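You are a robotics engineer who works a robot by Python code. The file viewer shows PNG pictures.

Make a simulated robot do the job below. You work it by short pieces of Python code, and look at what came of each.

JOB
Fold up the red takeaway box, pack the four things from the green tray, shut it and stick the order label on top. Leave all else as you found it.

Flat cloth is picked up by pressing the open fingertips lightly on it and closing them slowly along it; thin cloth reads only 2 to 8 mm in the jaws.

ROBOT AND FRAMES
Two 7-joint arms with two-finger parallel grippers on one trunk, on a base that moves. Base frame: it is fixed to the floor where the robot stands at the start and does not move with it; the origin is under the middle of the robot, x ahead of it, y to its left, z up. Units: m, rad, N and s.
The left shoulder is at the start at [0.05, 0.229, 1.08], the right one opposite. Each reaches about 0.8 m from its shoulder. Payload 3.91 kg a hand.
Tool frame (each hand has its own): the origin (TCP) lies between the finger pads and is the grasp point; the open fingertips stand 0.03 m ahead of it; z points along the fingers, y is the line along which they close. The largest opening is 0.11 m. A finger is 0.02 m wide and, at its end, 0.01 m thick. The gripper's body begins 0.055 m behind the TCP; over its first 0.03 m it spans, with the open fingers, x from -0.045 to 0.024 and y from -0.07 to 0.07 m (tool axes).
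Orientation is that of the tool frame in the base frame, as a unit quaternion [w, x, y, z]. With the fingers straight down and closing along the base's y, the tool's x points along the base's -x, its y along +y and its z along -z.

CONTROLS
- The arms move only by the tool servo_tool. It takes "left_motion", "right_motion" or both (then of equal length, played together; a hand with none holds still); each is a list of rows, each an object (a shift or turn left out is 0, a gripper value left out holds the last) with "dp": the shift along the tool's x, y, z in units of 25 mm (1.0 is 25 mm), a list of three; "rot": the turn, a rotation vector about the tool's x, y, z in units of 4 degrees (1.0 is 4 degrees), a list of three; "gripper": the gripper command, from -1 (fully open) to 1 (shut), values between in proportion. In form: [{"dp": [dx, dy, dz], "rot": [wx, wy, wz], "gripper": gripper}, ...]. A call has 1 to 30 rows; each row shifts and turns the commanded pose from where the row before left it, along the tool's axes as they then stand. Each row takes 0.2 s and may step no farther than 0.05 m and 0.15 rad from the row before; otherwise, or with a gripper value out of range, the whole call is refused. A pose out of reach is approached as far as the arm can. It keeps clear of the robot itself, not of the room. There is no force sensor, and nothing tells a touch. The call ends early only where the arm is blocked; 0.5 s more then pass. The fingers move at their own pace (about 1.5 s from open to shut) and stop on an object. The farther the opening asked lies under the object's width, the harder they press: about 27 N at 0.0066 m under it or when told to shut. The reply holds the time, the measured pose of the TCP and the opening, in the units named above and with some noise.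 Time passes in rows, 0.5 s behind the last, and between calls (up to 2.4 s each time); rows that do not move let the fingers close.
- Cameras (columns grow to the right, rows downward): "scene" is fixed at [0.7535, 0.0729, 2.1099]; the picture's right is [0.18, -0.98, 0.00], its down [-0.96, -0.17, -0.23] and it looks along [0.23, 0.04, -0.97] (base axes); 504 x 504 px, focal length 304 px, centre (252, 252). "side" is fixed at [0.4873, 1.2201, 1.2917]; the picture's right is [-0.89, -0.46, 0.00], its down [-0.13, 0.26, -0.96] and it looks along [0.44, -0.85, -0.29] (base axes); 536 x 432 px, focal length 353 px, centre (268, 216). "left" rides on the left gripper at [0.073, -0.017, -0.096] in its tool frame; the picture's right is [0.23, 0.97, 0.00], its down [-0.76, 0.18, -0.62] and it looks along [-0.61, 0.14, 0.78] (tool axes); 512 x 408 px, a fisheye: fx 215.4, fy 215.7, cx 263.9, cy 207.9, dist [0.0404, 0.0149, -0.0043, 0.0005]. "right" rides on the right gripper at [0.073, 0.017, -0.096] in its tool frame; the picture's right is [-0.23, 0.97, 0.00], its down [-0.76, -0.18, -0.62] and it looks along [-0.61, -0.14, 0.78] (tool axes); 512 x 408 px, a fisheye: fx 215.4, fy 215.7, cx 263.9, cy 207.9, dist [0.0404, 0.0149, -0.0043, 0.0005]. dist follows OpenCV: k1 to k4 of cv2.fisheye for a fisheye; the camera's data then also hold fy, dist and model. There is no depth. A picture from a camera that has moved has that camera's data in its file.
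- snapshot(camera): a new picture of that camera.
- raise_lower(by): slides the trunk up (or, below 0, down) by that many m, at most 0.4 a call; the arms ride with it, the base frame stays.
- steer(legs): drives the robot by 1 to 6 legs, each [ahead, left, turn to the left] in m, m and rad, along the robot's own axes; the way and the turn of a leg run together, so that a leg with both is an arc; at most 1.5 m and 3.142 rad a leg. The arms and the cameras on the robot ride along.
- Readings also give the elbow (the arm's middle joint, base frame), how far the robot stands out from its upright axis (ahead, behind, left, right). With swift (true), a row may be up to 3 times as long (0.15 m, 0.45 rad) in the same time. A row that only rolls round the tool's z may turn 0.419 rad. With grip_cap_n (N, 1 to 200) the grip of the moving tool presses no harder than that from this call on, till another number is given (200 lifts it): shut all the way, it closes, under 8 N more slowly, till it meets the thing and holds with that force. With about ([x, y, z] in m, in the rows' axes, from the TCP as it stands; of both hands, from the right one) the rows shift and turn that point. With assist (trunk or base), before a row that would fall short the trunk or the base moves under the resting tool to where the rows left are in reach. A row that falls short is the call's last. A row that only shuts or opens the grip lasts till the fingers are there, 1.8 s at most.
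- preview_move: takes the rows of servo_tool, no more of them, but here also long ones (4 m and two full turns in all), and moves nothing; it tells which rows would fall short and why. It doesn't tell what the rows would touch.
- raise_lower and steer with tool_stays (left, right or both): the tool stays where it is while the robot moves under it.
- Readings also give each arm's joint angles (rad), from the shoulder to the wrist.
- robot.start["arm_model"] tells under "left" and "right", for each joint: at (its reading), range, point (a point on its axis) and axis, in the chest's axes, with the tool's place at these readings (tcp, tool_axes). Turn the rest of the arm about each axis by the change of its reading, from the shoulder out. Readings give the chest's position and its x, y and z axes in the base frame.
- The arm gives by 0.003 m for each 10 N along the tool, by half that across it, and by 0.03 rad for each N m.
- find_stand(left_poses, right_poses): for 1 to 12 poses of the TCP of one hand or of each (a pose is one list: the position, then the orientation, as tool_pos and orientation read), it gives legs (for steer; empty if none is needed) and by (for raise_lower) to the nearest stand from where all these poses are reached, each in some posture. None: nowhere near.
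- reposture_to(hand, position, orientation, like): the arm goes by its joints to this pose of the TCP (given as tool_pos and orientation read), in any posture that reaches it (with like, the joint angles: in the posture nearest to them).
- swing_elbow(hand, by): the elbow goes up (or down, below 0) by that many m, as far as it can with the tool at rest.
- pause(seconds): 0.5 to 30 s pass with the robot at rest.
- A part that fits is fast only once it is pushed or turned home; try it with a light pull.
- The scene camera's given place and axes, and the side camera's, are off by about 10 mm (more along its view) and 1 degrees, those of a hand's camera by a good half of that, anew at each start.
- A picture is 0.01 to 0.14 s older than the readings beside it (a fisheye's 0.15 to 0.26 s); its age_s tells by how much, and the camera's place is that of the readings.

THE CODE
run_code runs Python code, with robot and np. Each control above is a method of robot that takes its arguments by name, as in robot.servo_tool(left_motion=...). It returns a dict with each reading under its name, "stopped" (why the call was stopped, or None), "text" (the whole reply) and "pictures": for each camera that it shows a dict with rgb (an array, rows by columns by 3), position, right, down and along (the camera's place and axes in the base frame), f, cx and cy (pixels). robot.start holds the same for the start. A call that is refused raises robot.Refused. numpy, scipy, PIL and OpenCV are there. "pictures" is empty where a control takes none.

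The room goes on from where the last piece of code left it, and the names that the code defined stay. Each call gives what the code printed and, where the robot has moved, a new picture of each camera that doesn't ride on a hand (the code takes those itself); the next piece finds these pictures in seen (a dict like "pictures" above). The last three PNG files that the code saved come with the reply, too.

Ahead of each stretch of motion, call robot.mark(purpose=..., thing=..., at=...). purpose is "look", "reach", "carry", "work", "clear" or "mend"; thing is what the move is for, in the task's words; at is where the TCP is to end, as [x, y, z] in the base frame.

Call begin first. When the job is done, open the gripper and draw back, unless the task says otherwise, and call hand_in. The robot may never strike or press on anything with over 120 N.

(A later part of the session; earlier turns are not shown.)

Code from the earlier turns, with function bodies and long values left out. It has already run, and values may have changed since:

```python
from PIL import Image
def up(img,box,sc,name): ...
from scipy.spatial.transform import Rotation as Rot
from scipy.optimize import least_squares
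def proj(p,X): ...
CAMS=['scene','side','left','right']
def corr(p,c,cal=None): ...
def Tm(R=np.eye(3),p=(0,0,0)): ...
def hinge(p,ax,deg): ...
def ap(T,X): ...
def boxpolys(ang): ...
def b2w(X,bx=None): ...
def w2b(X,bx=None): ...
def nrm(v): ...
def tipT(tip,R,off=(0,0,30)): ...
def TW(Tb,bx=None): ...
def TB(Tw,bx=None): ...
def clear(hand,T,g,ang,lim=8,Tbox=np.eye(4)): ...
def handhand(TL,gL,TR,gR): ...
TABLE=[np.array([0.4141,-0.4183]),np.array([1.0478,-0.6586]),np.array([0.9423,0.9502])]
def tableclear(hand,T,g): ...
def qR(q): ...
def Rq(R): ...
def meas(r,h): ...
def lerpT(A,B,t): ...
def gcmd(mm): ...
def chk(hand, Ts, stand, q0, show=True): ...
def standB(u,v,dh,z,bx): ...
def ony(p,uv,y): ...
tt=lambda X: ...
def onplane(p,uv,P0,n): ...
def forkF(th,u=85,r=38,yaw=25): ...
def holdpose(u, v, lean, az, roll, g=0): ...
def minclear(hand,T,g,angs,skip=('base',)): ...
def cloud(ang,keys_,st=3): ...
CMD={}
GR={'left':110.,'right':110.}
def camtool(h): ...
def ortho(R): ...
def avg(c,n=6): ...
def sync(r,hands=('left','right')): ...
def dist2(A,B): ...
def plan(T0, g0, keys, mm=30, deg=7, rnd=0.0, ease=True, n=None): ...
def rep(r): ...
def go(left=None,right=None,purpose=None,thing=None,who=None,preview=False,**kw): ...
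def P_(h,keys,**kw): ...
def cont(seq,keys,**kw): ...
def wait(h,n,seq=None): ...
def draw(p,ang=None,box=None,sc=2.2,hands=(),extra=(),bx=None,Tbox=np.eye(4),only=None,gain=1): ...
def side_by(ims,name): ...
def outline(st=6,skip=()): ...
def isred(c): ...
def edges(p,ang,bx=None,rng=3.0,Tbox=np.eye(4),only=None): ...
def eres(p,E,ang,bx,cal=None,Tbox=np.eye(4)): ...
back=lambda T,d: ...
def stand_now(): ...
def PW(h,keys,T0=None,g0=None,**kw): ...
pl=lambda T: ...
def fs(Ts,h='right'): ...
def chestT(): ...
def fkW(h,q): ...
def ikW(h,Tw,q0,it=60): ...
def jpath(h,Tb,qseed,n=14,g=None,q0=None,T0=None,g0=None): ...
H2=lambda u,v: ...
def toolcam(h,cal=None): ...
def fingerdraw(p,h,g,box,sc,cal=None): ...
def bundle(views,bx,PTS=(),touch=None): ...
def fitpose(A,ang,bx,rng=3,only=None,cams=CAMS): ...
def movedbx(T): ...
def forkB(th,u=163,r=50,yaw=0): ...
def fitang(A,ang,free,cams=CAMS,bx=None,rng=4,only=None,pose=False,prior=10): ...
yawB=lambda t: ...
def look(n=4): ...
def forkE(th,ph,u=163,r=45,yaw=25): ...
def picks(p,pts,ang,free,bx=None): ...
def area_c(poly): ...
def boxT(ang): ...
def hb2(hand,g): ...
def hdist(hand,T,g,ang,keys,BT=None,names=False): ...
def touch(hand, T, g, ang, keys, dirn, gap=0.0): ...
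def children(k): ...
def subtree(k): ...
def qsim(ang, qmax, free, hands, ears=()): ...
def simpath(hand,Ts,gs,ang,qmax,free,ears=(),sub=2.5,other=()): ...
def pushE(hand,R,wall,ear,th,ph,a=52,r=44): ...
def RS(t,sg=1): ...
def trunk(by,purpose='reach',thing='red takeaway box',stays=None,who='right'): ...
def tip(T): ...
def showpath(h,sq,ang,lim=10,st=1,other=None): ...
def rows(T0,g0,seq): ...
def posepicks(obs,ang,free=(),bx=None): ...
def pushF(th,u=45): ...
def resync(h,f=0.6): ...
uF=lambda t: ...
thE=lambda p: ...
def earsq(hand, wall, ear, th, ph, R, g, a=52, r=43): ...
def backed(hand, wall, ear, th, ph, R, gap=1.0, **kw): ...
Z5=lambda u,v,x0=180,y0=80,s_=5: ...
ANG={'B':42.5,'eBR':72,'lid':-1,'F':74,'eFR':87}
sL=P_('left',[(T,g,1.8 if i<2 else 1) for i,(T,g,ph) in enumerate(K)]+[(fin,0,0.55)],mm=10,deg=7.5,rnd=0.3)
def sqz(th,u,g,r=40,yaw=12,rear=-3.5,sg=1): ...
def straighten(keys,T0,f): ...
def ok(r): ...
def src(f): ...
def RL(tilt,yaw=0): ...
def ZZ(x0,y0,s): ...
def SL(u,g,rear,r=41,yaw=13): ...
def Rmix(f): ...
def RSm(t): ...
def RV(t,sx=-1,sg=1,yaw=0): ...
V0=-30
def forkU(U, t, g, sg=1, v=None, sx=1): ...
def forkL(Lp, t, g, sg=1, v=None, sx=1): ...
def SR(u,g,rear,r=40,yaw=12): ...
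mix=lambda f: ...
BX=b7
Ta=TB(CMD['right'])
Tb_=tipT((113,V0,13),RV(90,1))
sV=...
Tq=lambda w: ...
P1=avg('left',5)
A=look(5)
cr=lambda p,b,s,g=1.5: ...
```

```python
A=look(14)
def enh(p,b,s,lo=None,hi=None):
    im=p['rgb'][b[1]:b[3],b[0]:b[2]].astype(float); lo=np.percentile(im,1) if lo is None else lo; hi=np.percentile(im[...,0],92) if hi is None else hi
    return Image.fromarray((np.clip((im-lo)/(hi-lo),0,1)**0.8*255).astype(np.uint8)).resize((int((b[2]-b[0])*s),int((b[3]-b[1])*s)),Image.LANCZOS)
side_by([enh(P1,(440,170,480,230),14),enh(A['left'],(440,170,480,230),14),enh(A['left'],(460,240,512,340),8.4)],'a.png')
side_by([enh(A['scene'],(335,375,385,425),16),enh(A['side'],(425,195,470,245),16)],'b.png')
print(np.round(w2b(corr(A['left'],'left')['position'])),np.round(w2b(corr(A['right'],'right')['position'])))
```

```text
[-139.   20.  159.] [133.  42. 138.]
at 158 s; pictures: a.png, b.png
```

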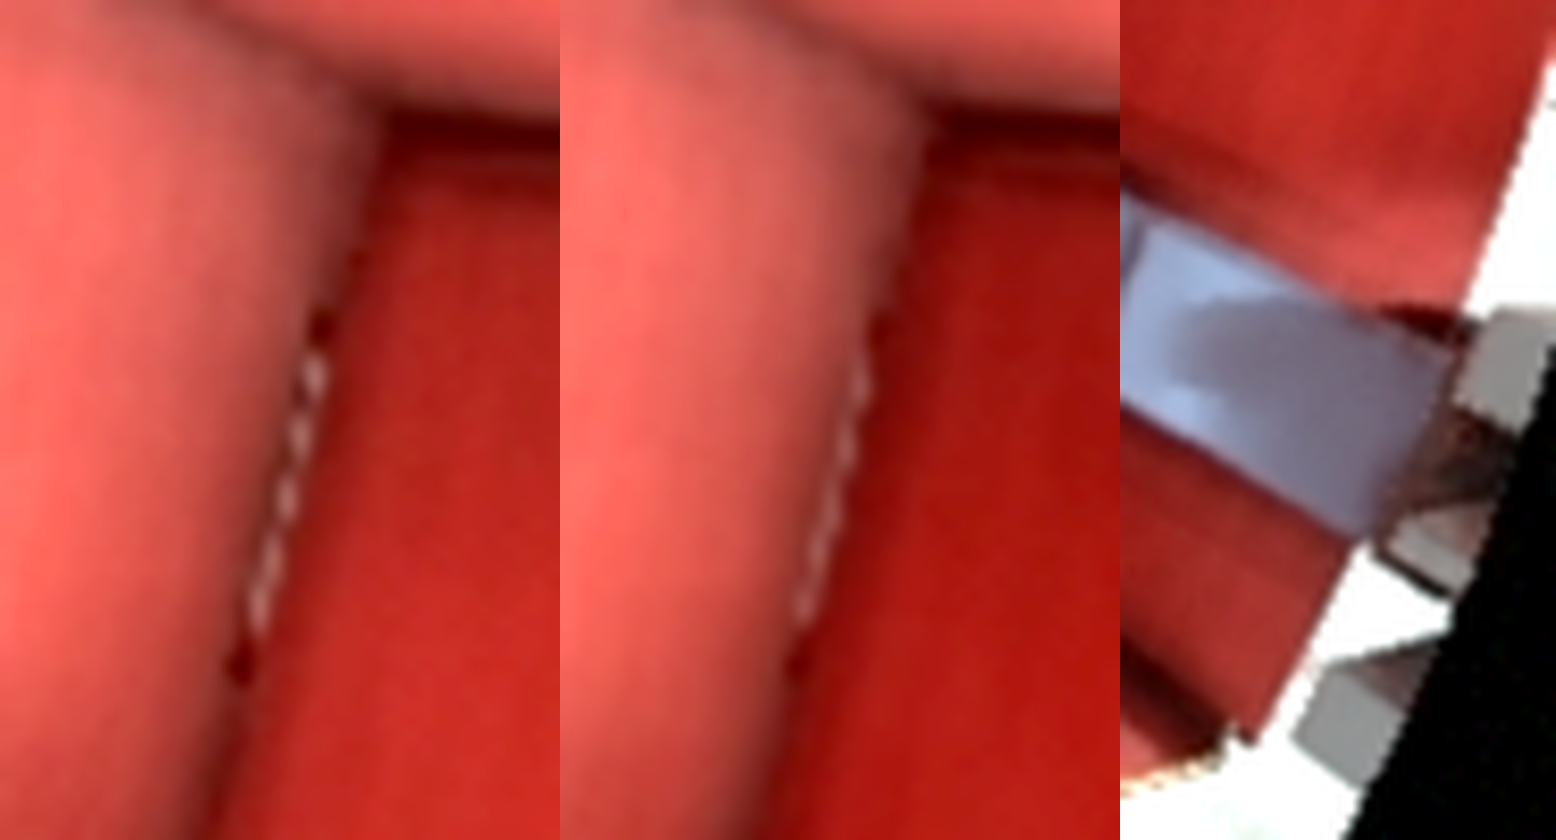

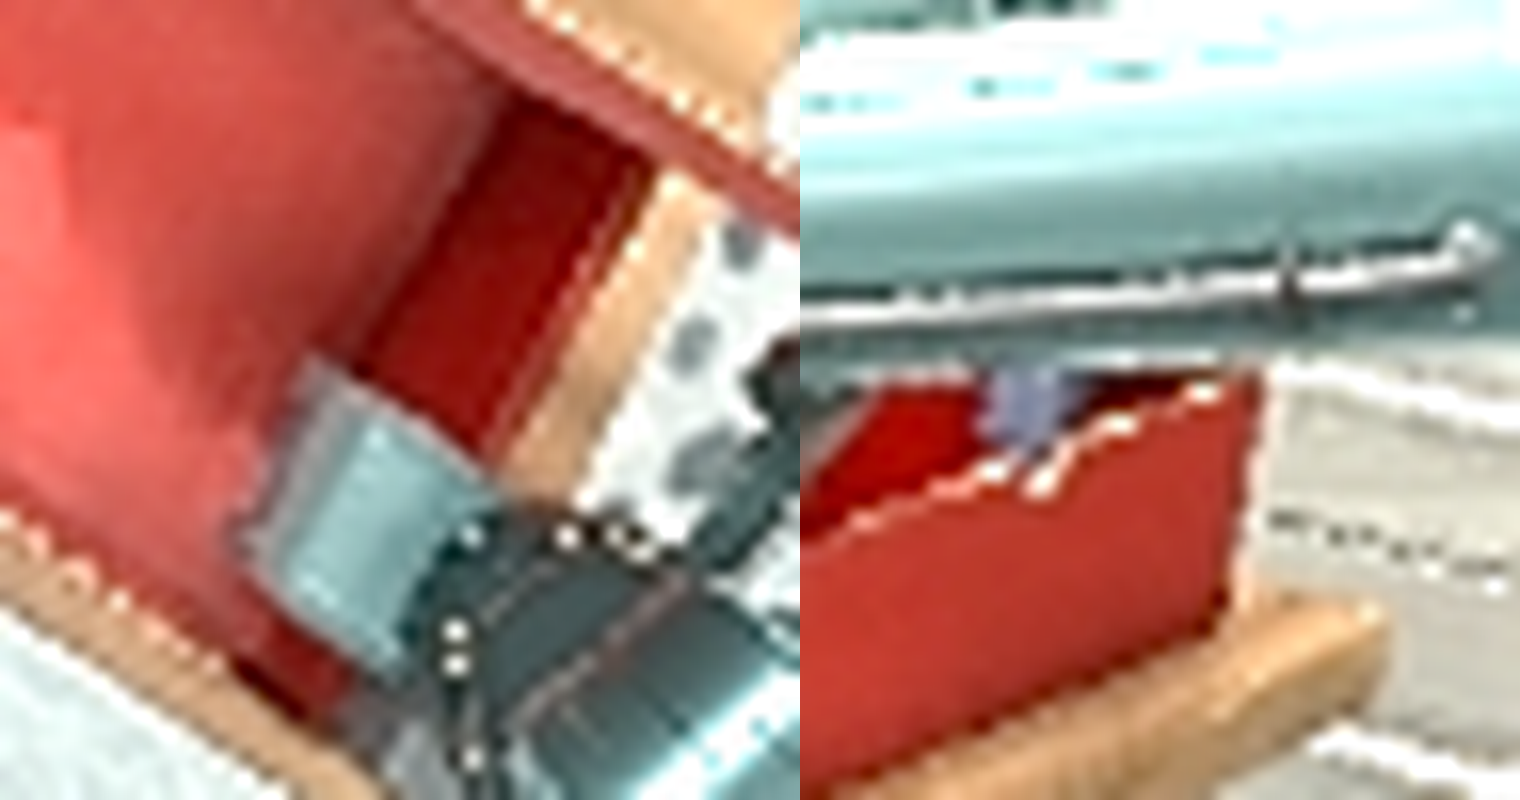

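```python
ANG.update(eFL=96,eBL=91,B=89.5,F=89)
BX1=BX.copy(); BX2=BX.copy(); BX2[:2]=b2w((-60,120,0))[:2]; BX2[3]=np.radians(-21.6); print(np.degrees(BX1[3]),BX2,np.round(tt(BX2[:3]),3))
def tiltT(beta,lift=0): return Tm(p=(0,0,lift))@hinge((121.8,0,-2.6),(0,1,0),beta)
def MW(Tb,f=1.,beta=0,lift=0): return TW(tiltT(beta,lift)@Tb,BX1+(BX2-BX1)*f)
HOLD=tipT((116.7,V0,14.3),RV(90,1))
fL=lambda U,t,g: forkU(U,t,g,sg=-1); fLL=lambda p,t,g: forkL(p,t,g,sg=-1)
BETA=15
# left: out and round
Rl0=TB(CMD['left'])[:3,:3]; Tpre=MW(fL((283,-20),8,20),1,BETA,2); Rl1=TB(Tpre)[:3,:3]
mixl=lambda f: lerpT(Tm(Rl0),Tm(Rl1),f)[:3,:3]
print('pre tip',np.round(tip(TB(Tpre))))
KL1=[(TW(tipT((-117,-8,62),Rl0)),26,0.8),(TW(tipT((-135,-12,112),mixl(.1))),24),(TW(tipT((-290,45,150),mixl(.62))),20),(TW(tipT((-362,80,135),mixl(.92))),20),(TW(tipT((-366,90,85),mixl(1))),20),(Tpre,20)]
sL=[(CMD['left'],15.)]+plan(CMD['left'],15,KL1,mm=30,deg=7.5,rnd=0.8)
N=len(sL); print(N)
def smooth(x): x=np.clip(x,0,1); return x*x*(3-2*x)
st_=[]
for i in range(N):
    f=smooth((i-5)/(N-9)); b=BETA*smooth((i-7.5)/(N-11)); l=min(4,8*smooth((i-4)/4))*(1-0.5*smooth((i-N+6)/4))
    st_.append((f,b,l))
sR2=[(MW(HOLD,*s),0.) for s in st_]
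for (T,g),s,(TR,_) in zip(sL,st_,sR2):
    Tbx=TB(MW(np.eye(4),*s)); Tb=TB(T)
    print(np.round(tip(Tb)),round(g),np.round(s,1),clear('left',Tb,g,ANG,30,Tbx),'tab',tableclear('left',Tb,g),'R tab',tableclear('right',TB(TR),9))
r=go(left=sL,right=sR2,preview=True)
```

```text
Traceback (most recent call last):
  File "code109", line 3, in <module>
    BX1=BX.copy(); BX2=BX.copy(); BX2[:2]=b2w((-60,120,0))[:2]; BX2[3]=np.radians(-21.6); print(np.degrees(BX1[3]),BX2,np.round(tt(BX2[:3]),3))
                                                                                                                                ~~^^^^^^^^^
  File "code10", line 9, in <lambda>
    tt=lambda X:np.round([(X[:2]-TABLE[0])@e1,(X[:2]-TABLE[0])@e2,X[2]],3)
                          ~~~~~~~~~~~~~~~~^~~
ValueError: matmul: Input operand 1 does not have enough dimensions (has 0, gufunc core with signature (n?,k),(k,m?)->(n?,m?) requires 1)
at 158 s; pictures: none, as the robot has not moved
```

```python
_E1=nrm(TABLE[2]-TABLE[0]); _E2=np.array([_E1[1],-_E1[0]])
def tt(X): X=np.array(X); return np.round([(X[:2]-TABLE[0])@_E1,(X[:2]-TABLE[0])@_E2,X[2]],3)
print(np.degrees(BX1[3]),BX2,tt(BX1[:3]),tt(BX2[:3]))
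def tiltT(beta,lift=0): return Tm(p=(0,0,lift))@hinge((121.8,0,-2.6),(0,1,0),beta)
def MW(Tb,f=1.,beta=0,lift=0): return TW(tiltT(beta,lift)@Tb,BX1+(BX2-BX1)*f)
HOLD=tipT((116.7,V0,14.3),RV(90,1))
fL=lambda U,t,g: forkU(U,t,g,sg=-1); fLL=lambda p,t,g: forkL(p,t,g,sg=-1)
BETA=15
Rl0=TB(CMD['left'])[:3,:3]; Tpre=MW(fL((283,-20),8,20),1,BETA,2); Rl1=TB(Tpre)[:3,:3]
mixl=lambda f: lerpT(Tm(Rl0),Tm(Rl1),f)[:3,:3]
print('pre tip',np.round(tip(TB(Tpre))))
KL1=[(TW(tipT((-117,-8,62),Rl0)),26,0.8),(TW(tipT((-135,-12,112),mixl(.1))),24),(TW(tipT((-290,45,150),mixl(.62))),20),(TW(tipT((-362,80,135),mixl(.92))),20),(TW(tipT((-366,90,85),mixl(1))),20),(Tpre,20)]
sL=[(CMD['left'],15.)]+plan(CMD['left'],15,KL1,mm=30,deg=7.5,rnd=0.8)
N=len(sL); print(N)
def smooth(x): x=np.clip(x,0,1); return x*x*(3-2*x)
st_=[]
for i in range(N):
    f=smooth((i-5)/(N-9)); b=BETA*smooth((i-7.5)/(N-11)); l=min(4,8*smooth((i-4)/4))*(1-0.5*smooth((i-N+6)/4))
    st_.append((f,b,l))
sR2=[(MW(HOLD,*s_),0.) for s_ in st_]
for (T,g),s_,(TR,_) in zip(sL,st_,sR2):
    Tbx=TB(MW(np.eye(4),*s_)); Tb=TB(T)
    print(np.round(tip(Tb)),round(g),np.round(s_,1),clear('left',Tb,g,ANG,30,Tbx),'tab',tableclear('left',Tb,g),'R tab',tableclear('right',TB(TR),9))
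r=go(left=sL,right=sR2,preview=True)
```

```text
-24.363962588619334 [ 0.7034 -0.2907  0.8027 -0.377 ] [0.17  0.101 0.803] [0.223 0.224 0.803]
pre tip [-340.   76.   69.]
19
[-118.   13.   20.] 15 [0. 0. 0.] {'base': 'f+:15', 'F': 'mot:11', 'eFL': 'f+:-1', 'eBL': 'F+:5', 'oL': 'f-:15'} tab 16.4 R tab 15.8
[-118.    8.   29.] 17 [0. 0. 0.] {'base': 'f+:24', 'F': 'mot:19', 'eFL': 'f+:0', 'eBL': 'f+:7', 'oL': 'f-:24'} tab 25.7 R tab 15.8
[-117.   -0.   47.] 22 [0. 0. 0.] {'eFL': 'f+:3', 'eBL': 'f+:9'} tab 43.5 R tab 15.8
[-121.   -8.   70.] 26 [0. 0. 0.] {'eFL': 'f+:5', 'eBL': 'f+:21'} tab 65.9 R tab 15.8
[-129.  -10.   95.] 25 [0. 0. 0.] {'eFL': 'f+:27'} tab 90.0 R tab 15.8
[-145.   -8.  112.] 24 [0.  0.  1.2] {} tab 105.8 R tab 17.0
[-168.    0.  119.] 23 [0. 0. 4.] {} tab 111.4 R tab 19.8
[-192.    9.  125.] 23 [0.1 0.  4. ] {} tab 115.5 R tab 19.8
[-216.   18.  131.] 22 [0.2 0.2 4. ] {} tab 120.0 R tab 19.8
[-240.   27.  137.] 21 [0.4 1.4 4. ] {} tab 124.9 R tab 19.6
[-264.   36.  143.] 21 [0.5 3.5 4. ] {} tab 130.2 R tab 19.2
[-288.   45.  147.] 20 [0.6 6.1 4. ] {} tab 133.4 R tab 18.7
[-312.   56.  145.] 20 [0.8 8.9 4. ] {} tab 130.4 R tab 18.1
[-335.   67.  140.] 20 [ 0.9 11.5  4. ] {} tab 124.6 R tab 17.6
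[-354.   77.  132.] 20 [ 1.  13.6  3.7] {} tab 115.7 R tab 16.8
[-364.   84.  113.] 20 [ 1.  14.8  3. ] {} tab 89.8 R tab 15.8
[-360.   86.   89.] 20 [ 1.  15.   2.3] {} tab 62.2 R tab 15.1
[-349.   81.   74.] 20 [ 1. 15.  2.] {'iL': 'f+:26'} tab 46.6 R tab 14.8
[-340.   76.   69.] 20 [ 1. 15.  2.] {'iL': 'f+:22'} tab 41.1 R tab 14.8
19 rows; every row is in reach
at 158 s; pictures: scene, side
```

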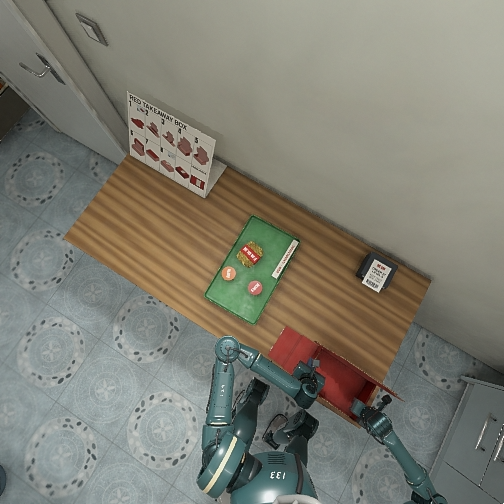

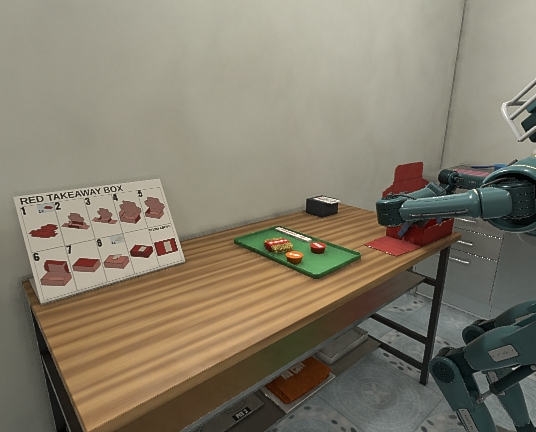

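```python
sR3=[(TW(HOLD),0.)]*2+sR2; sL3=wait('left',2)+sL
r=go(left=sL3,right=sR3,purpose='carry',thing='red takeaway box',who='right')
BX=BX2.copy(); TBX=tiltT(BETA,2)
A=look(4)
side_by([draw(A['scene'],ANG,(230,260,440,440),4,Tbox=TBX),draw(A['side'],ANG,(290,130,470,280),4.8,Tbox=TBX)],'a.png')
side_by([draw(A['left'],ANG,None,1.8,Tbox=TBX),draw(A['right'],ANG,None,1.8,Tbox=TBX)],'b.png')
```

```text
t=163.3 stopped: None chest [0.1951, -0.0888, 1.0715]
left tcpB [-368.    74.7   78.9] err [-0.6 -0.4 -1.8] 0.5deg open 19.6 [ 0.96  0.99 -0.92  1.11 -0.74  1.52 -0.02]
right tcpB [69.6 97.1 43.9] err [-0.7  0.8 -2.1] 0.5deg open 8.9 [ 1.19  0.54 -1.12  1.48 -1.74  1.58  0.84]
at 163 s; pictures: scene, side, a.png, b.png
```

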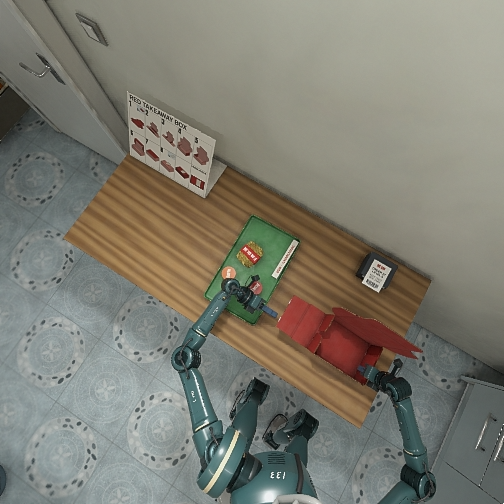

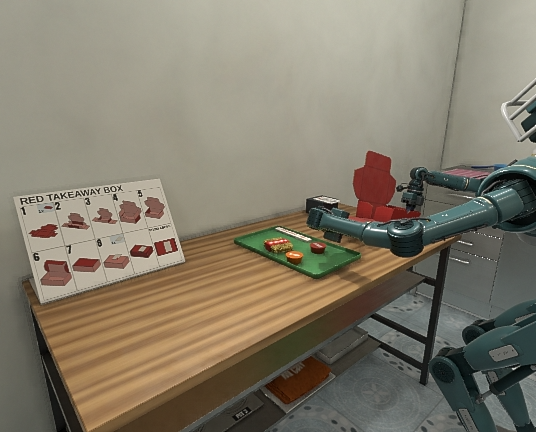

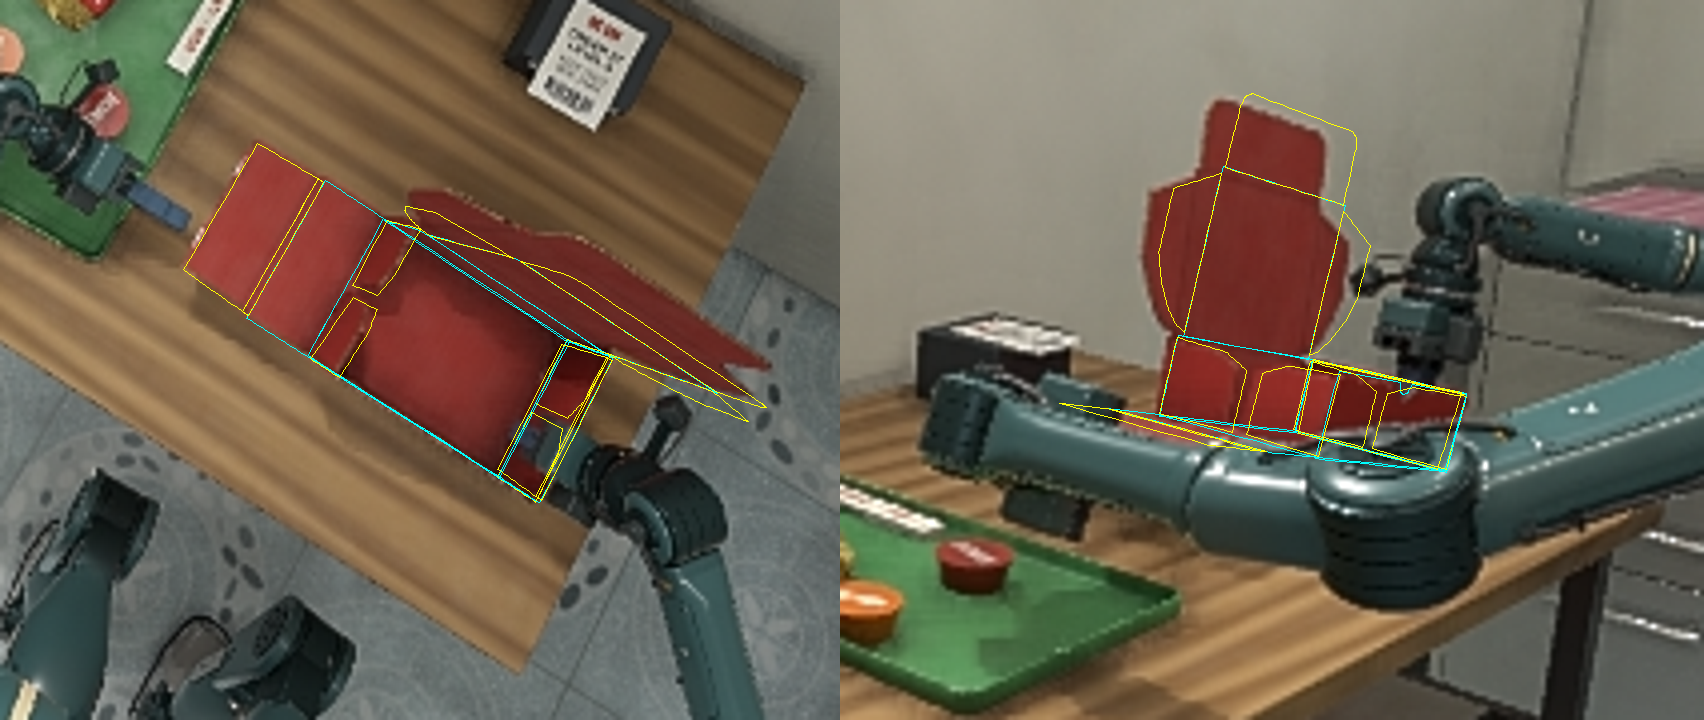

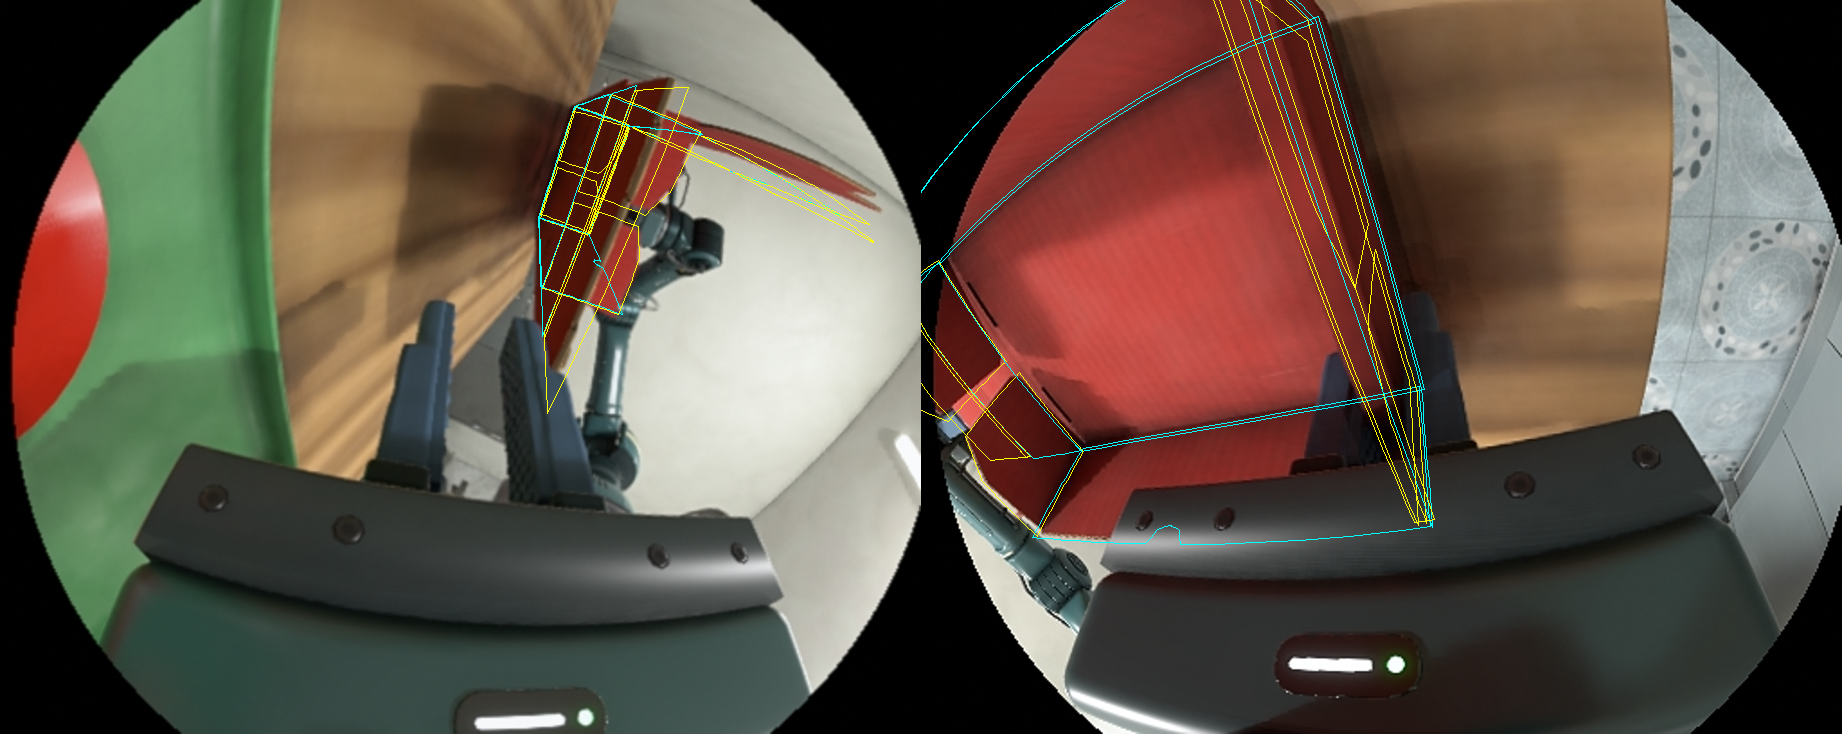

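```python
def picksT(obs,ang,free,Tbox,pose=False):
    def f(x):
        a_=dict(ang); a_.update(zip(free,x)); BT=boxT(a_); D=Tbox@Tm(Rot.from_rotvec(np.radians(x[len(free)+3:])).as_matrix(),x[len(free):len(free)+3]) if pose else Tbox
        return np.r_[np.concatenate([proj(corr(p,p['name']),b2w(ap(D@BT[k],np.array(X,float))))[0]-uv for p,k,X,uv in obs]),x[len(free):]*0.5]
    S=least_squares(f,np.r_[[ang.get(k,0) for k in free],np.zeros(6 if pose else 0)]); print(dict(zip(free,np.round(S.x,1))),np.round(S.x[len(free):],1),np.round(S.fun,1))
up(A['left']['rgb'],(280,20,420,230),5,'a.png')
def fitT(A,ang,free,Tbox,cams=CAMS,only=None,rng=4):
    ang=dict(ang)
    for it in range(3):
        EE=[edges(A[c],ang,None,rng=rng,Tbox=Tbox,only=only) for c in cams]
        f=lambda x:np.concatenate([eres(A[c],E,dict(ang,**dict(zip(free,x))),None,Tbox=Tbox)+0.25 for c,E in zip(cams,EE)])
        S=least_squares(f,[ang.get(k,0) for k in free],loss='soft_l1',f_scale=0.5); ang.update(zip(free,np.round(S.x,1).tolist()))
    print([len(e) for e in EE],'rms %.2f'%np.sqrt(np.mean(S.fun**2)),{k:ang[k] for k in free}); return ang
a1=fitT(A,dict(ANG,B=83,lid=-1),['B','lid'],TBX,cams=['scene','side','left'],only=['lid','tuck','dL','dR'])
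side_by([draw(A['left'],dict(a1,oL=-3,sL=-0.5,iL=-0.5),(280,20,420,230),5,Tbox=TBX,only=['oL','iL','eBL','eFL'],gain=1.3),draw(A['scene'],dict(a1,oL=-3,sL=-0.5,iL=-0.5),(270,285,370,385),10,Tbox=TBX,only=['oL','iL','eBL','eFL'],gain=1.3)],'b.png')
```

```text
[102, 123, 104] rms 1.79 {'B': 82.2, 'lid': 2.3}
at 163 s; pictures: a.png, b.png
```

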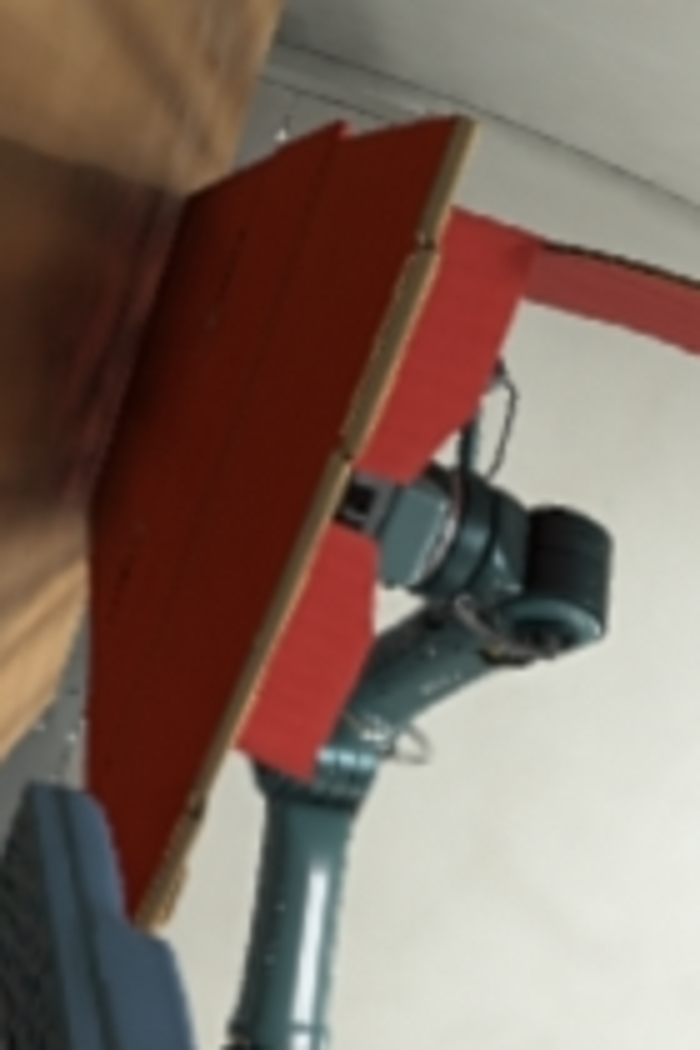

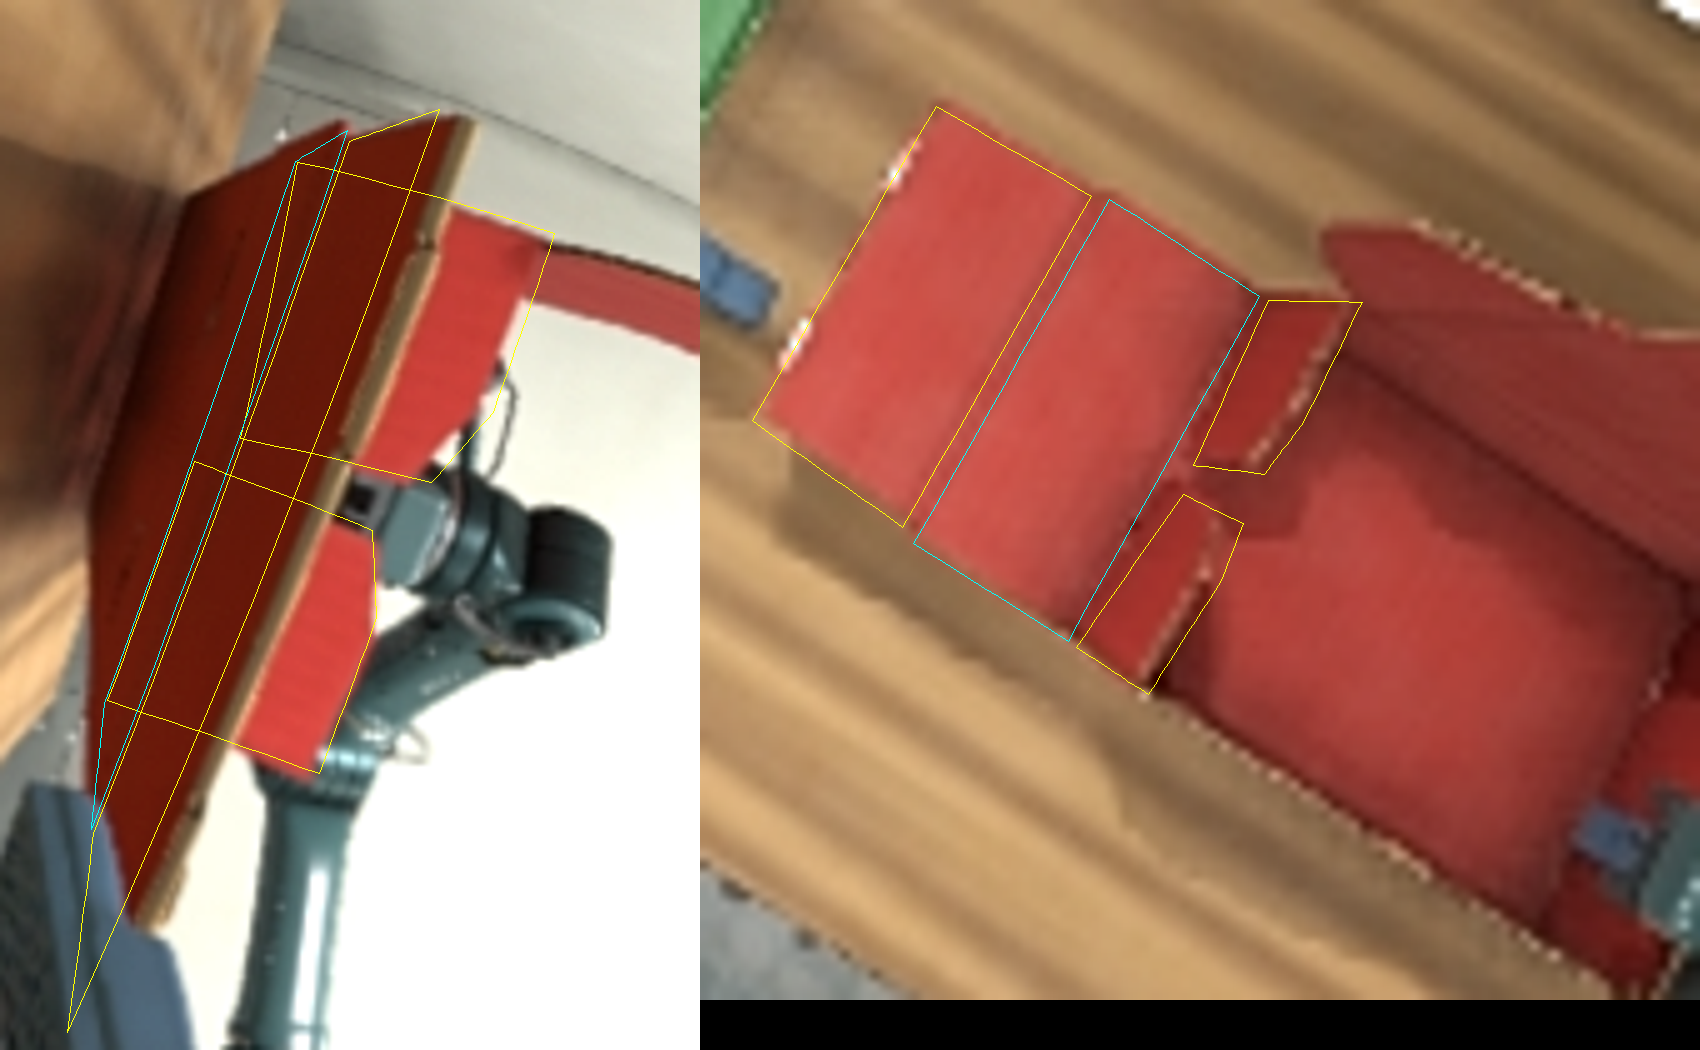

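```python
ANG.update(B=83.5,lid=0,eBL=90,eFL=96)
KK=[(fL((283,-20),8,20),20,15,2),(fL((266,-21),8,20),20,15,2),(fL((251,-13),8,20),20,15,2),(fL((246,34),8,34),34,14.5,2),(fL((231,66),8,48),48,13.5,2),(fL((208,90),8,56),56,12.5,2),(fL((184,104),8,57),57,11,2),
    (fLL((155,40),8,58),58,9.5,2),(fLL((136,48),8,58),58,8,2),(fLL((123.5,52),13,60),60,6,1.5),(fLL((122.5,54),30,66),66,2.5,0.7),(fLL((122.3,52),45,70),70,0,0.3)]
def plan2(KK,**kw):
    # joint plan: left in the box frame, box tilt and lift carried along
    Tl=[MW(k[0],1,k[2],k[3]) for k in KK]; c=[0]
    for a,b,ka,kb in zip(Tl,Tl[1:],KK,KK[1:]):
        d,an=dist2(a,b); d2,an2=dist2(Tm(ka[0][:3,:3],ka[0][:3,3]/1000),Tm(kb[0][:3,:3],kb[0][:3,3]/1000)); c.append(c[-1]+max(d/kw['mm'],d2/kw['mm'],an/kw['deg'],abs(ka[1]-kb[1])/13))
    N=int(np.ceil(c[-1]+1.5)); w=np.ones(N); w[0]=.45;w[1]=.85;w[-2]=.8;w[-1]=.4; out=[]
    for x in np.cumsum(w)/w.sum()*c[-1]:
        i=min(np.searchsorted(c,x,side='right')-1,len(c)-2); t=min(1,(x-c[i])/(c[i+1]-c[i])); a,b=KK[i],KK[i+1]
        out.append((lerpT(a[0],b[0],t),)+tuple(a[j]*(1-t)+b[j]*t for j in(1,2,3)))
    return out
PL=plan2(KK,mm=20,deg=6.5)
sL=[(MW(T,1,b,l),g) for T,g,b,l in PL]; sR=[(MW(HOLD,1,b,l),0.) for T,g,b,l in PL]
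for (T,g,b,l),(Tw,_),(TR,_) in zip(PL,sL,sR):
    print(np.round(tip(T)),round(g),'beta %.1f'%b,clear('left',T,g,dict(ANG,oL=0),9).keys()-{'iL','oL','sL'},'tab',tableclear('left',TB(Tw),g),'hh',handhand(TB(Tw),g,TB(TR),9))
RKL=[(fLL((122.3,46),60,68),68),(fLL((122.3,38),72,58),58),(fLL((122.3,27),82,43),43),(fLL((122.5,16),88,28),28),(tipT((-111,V0,13.5),RV(90,1,-1)),23,0.7)]
sL2=plan(sL[-1][0],70,[(TW(k[0]),)+k[1:] for k in RKL],mm=12,deg=6,rnd=0.5)
r=go(left=sL+sL2,right=sR,preview=True)
```

```text
[-277.  -30.  -40.] 20 beta 15.0 set() tab 38.3 hh 345
[-262.  -30.  -37.] 20 beta 15.0 set() tab 37.5 hh 329
[-253.  -30.  -23.] 24 beta 14.9 set() tab 48.0 hh 315
[-251.  -30.   -4.] 30 beta 14.6 set() tab 64.0 hh 306
[-246.  -30.   14.] 38 beta 14.2 set() tab 76.9 hh 296
[-236.  -30.   31.] 47 beta 13.5 set() tab 85.6 hh 282
[-222.  -30.   44.] 53 beta 12.9 set() tab 89.5 hh 267
[-207.  -30.   56.] 56 beta 12.1 set() tab 91.3 hh 251
[-190.  -30.   65.] 57 beta 11.1 set() tab 90.9 hh 234
[-171.  -30.   67.] 57 beta 10.3 set() tab 84.1 hh 215
[-152.  -30.   69.] 58 beta 9.5 set() tab 77.4 hh 195
[-134.  -30.   76.] 58 beta 8.2 set() tab 73.3 hh 178
[-117.  -30.   81.] 60 beta 6.1 set() tab 71.1 hh 157
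[-112.  -30.   82.] 63 beta 4.4 set() tab 64.7 hh 146
[-107.  -30.   82.] 65 beta 2.8 set() tab 59.3 hh 135
[-102.  -30.   80.] 68 beta 1.5 set() tab 53.2 hh 125
[-99. -30.  78.] 69 beta 0.5 set() tab 48.7 hh 118
[-98. -30.  77.] 70 beta 0.0 set() tab 46.7 hh 114
28 rows; every row is in reach
at 163 s; pictures: scene, side
```

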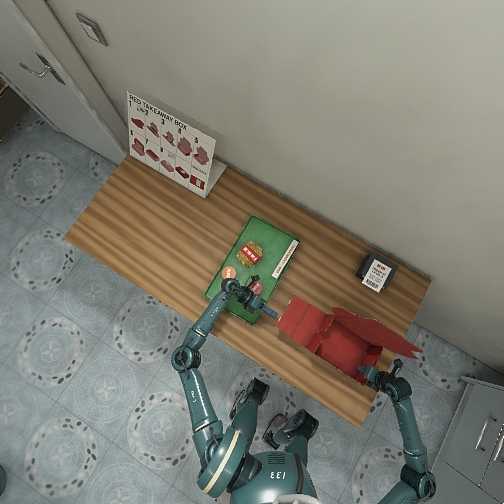

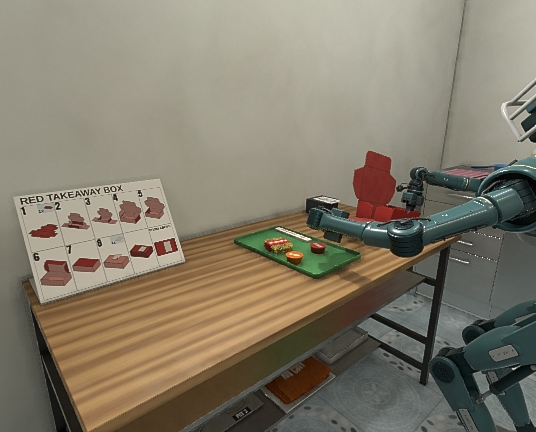

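```python
KK[-3]=(fLL((124.5,52),13,60),60,6,1.5); KK[-2]=(fLL((123.5,54),30,66),66,2.5,0.7); KK[-1]=(fLL((123.3,52),45,70),70,0,0.3)
PL=plan2(KK,mm=18,deg=6.5)
sL=[(MW(T,1,b,l),g) for T,g,b,l in PL]; sR=[(MW(HOLD,1,b,l),0.) for T,g,b,l in PL]
r=go(left=sL,right=sR,purpose='work',thing='red takeaway box',who='left')
ANG.update(oL=89,sL=33,iL=30,eFL=96,eBL=90)
A=look(4)
side_by([draw(A['scene'],ANG,(250,270,440,440),4),draw(A['side'],ANG,(290,130,470,280),4.8)],'a.png')
side_by([draw(A['left'],ANG,None,1.8,only=['oL','sL','iL','base','F']),draw(A['right'],ANG,None,1.8,only=['oL','sL','iL','base','F','eFL','eBL'])],'b.png')
```

```text
t=167.6 stopped: None chest [0.195, -0.0887, 1.0716]
left tcpB [-120.8  -30.9   97.4] err [-1.1 -0.9 -0.9] 0.3deg open 70.0 [ 1.24  0.81 -1.21  1.55 -1.19  1.18  0.63]
right tcpB [117.8 -30.1  43.5] err [ 1.1 -0.1 -1.1] 0.2deg open 8.9 [ 1.29  0.42 -1.25  1.43 -1.86  1.73  0.93]
at 168 s; pictures: scene, side, a.png, b.png
```

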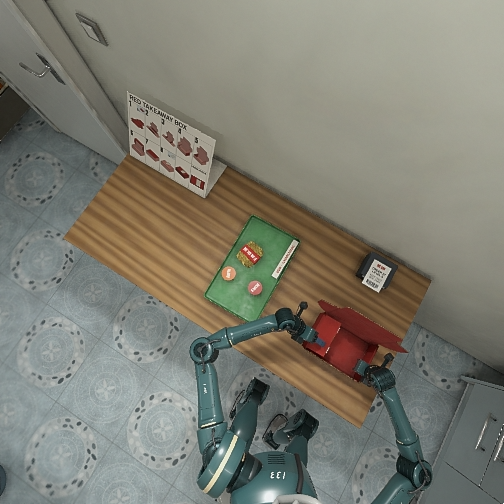

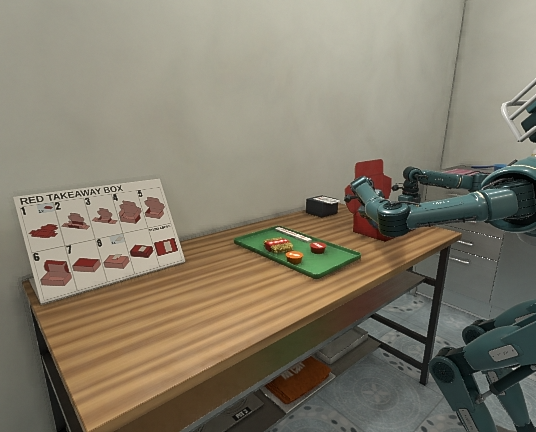

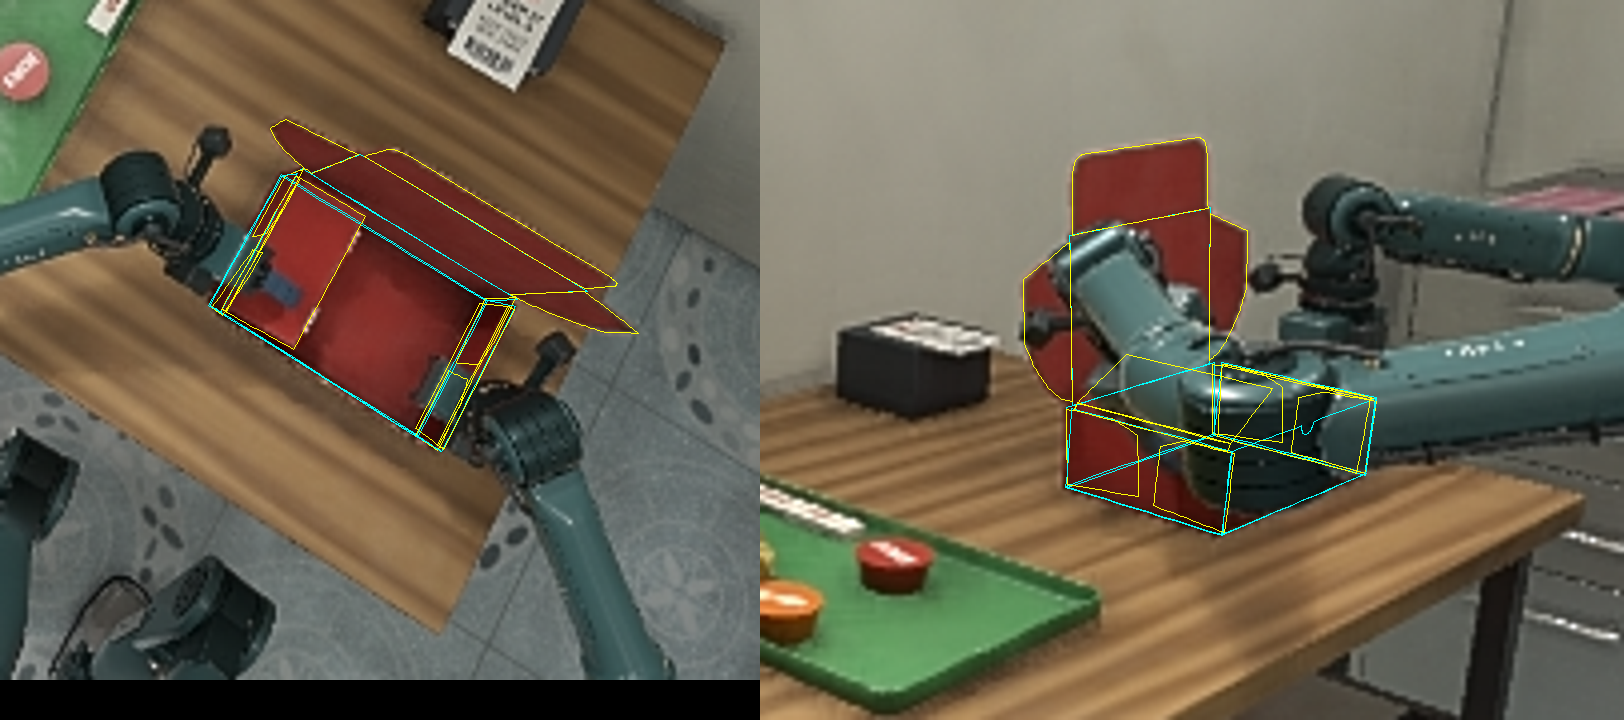

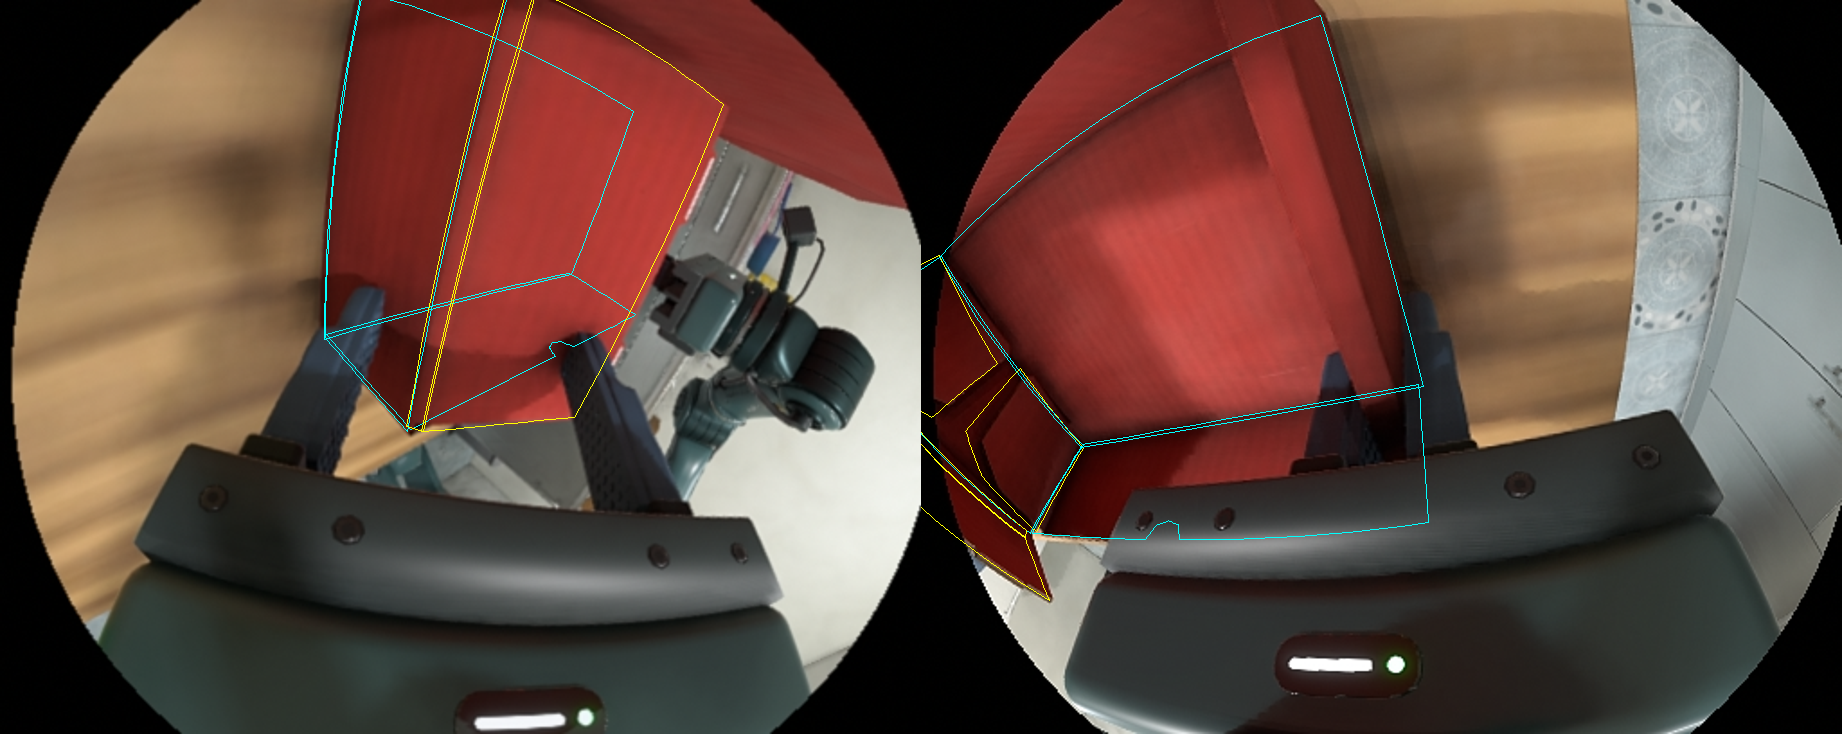

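```python
RVl=lambda t:RV(t,1,-1)
RKL=[(fLL((122.3,46),60,68),68),(fLL((122.0,38),72,58),58),(fLL((122.0,27),82,44),44),(fLL((122.0,15),89,31),31)]
sL2=P_('left',RKL,mm=12,deg=6,rnd=0.5)
gs=[GR['left']]+[g for T,g in sL2]; sL2=[(T,0.5*(gs[i]+gs[i+1])) for i,(T,g) in enumerate(sL2)]
sL2+=[(TW(tipT((-109,V0,14.5),RVl(90))),24.),(TW(tipT((-113.5,V0,14.5),RVl(90))),12.),(TW(tipT((-116,V0,15),RVl(90))),0.),(TW(tipT((-116,V0,15),RVl(90))),0.)]
print([(np.round(tip(TB(T))).tolist(),round(g)) for T,g in sL2])
r=go(left=sL2,purpose='work',thing='red takeaway box')
ANG.update(oL=90,sL=90,iL=90,eFL=90,eBL=90)
A=look(5)
side_by([cr(A['left'],(0,0,512,408),1.8,1.2),cr(A['right'],(0,0,512,408),1.8,1.2)],'b.png')
side_by([enh(A['right'],(5,130,105,310),5.5)],'a.png')
```

```text
[([-97.0, -30.0, 74.0], 70), ([-95.0, -30.0, 70.0], 69), ([-93.0, -30.0, 64.0], 69), ([-93.0, -30.0, 57.0], 66), ([-94.0, -30.0, 49.0], 62), ([-97.0, -30.0, 39.0], 56), ([-101.0, -30.0, 29.0], 48), ([-104.0, -30.0, 20.0], 39), ([-107.0, -30.0, 15.0], 33), ([-109.0, -30.0, 14.0], 24), ([-113.0, -30.0, 14.0], 12), ([-116.0, -30.0, 15.0], 0), ([-116.0, -30.0, 15.0], 0)]
t=170.4 stopped: None chest [0.1949, -0.0891, 1.0684]
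left tcpB [-118.   -29.2   43.4] err [-2.   0.8 -1.6] 0.1deg open 8.6 [ 1.51  0.51 -1.58  1.48 -1.62  1.52  0.99]
right tcpB [118.1 -30.2  43.5] err [ 1.4 -0.2 -1.1] 0.3deg open 8.9 [ 1.29  0.42 -1.25  1.43 -1.86  1.73  0.93]
at 170 s; pictures: scene, side, b.png, a.png
```

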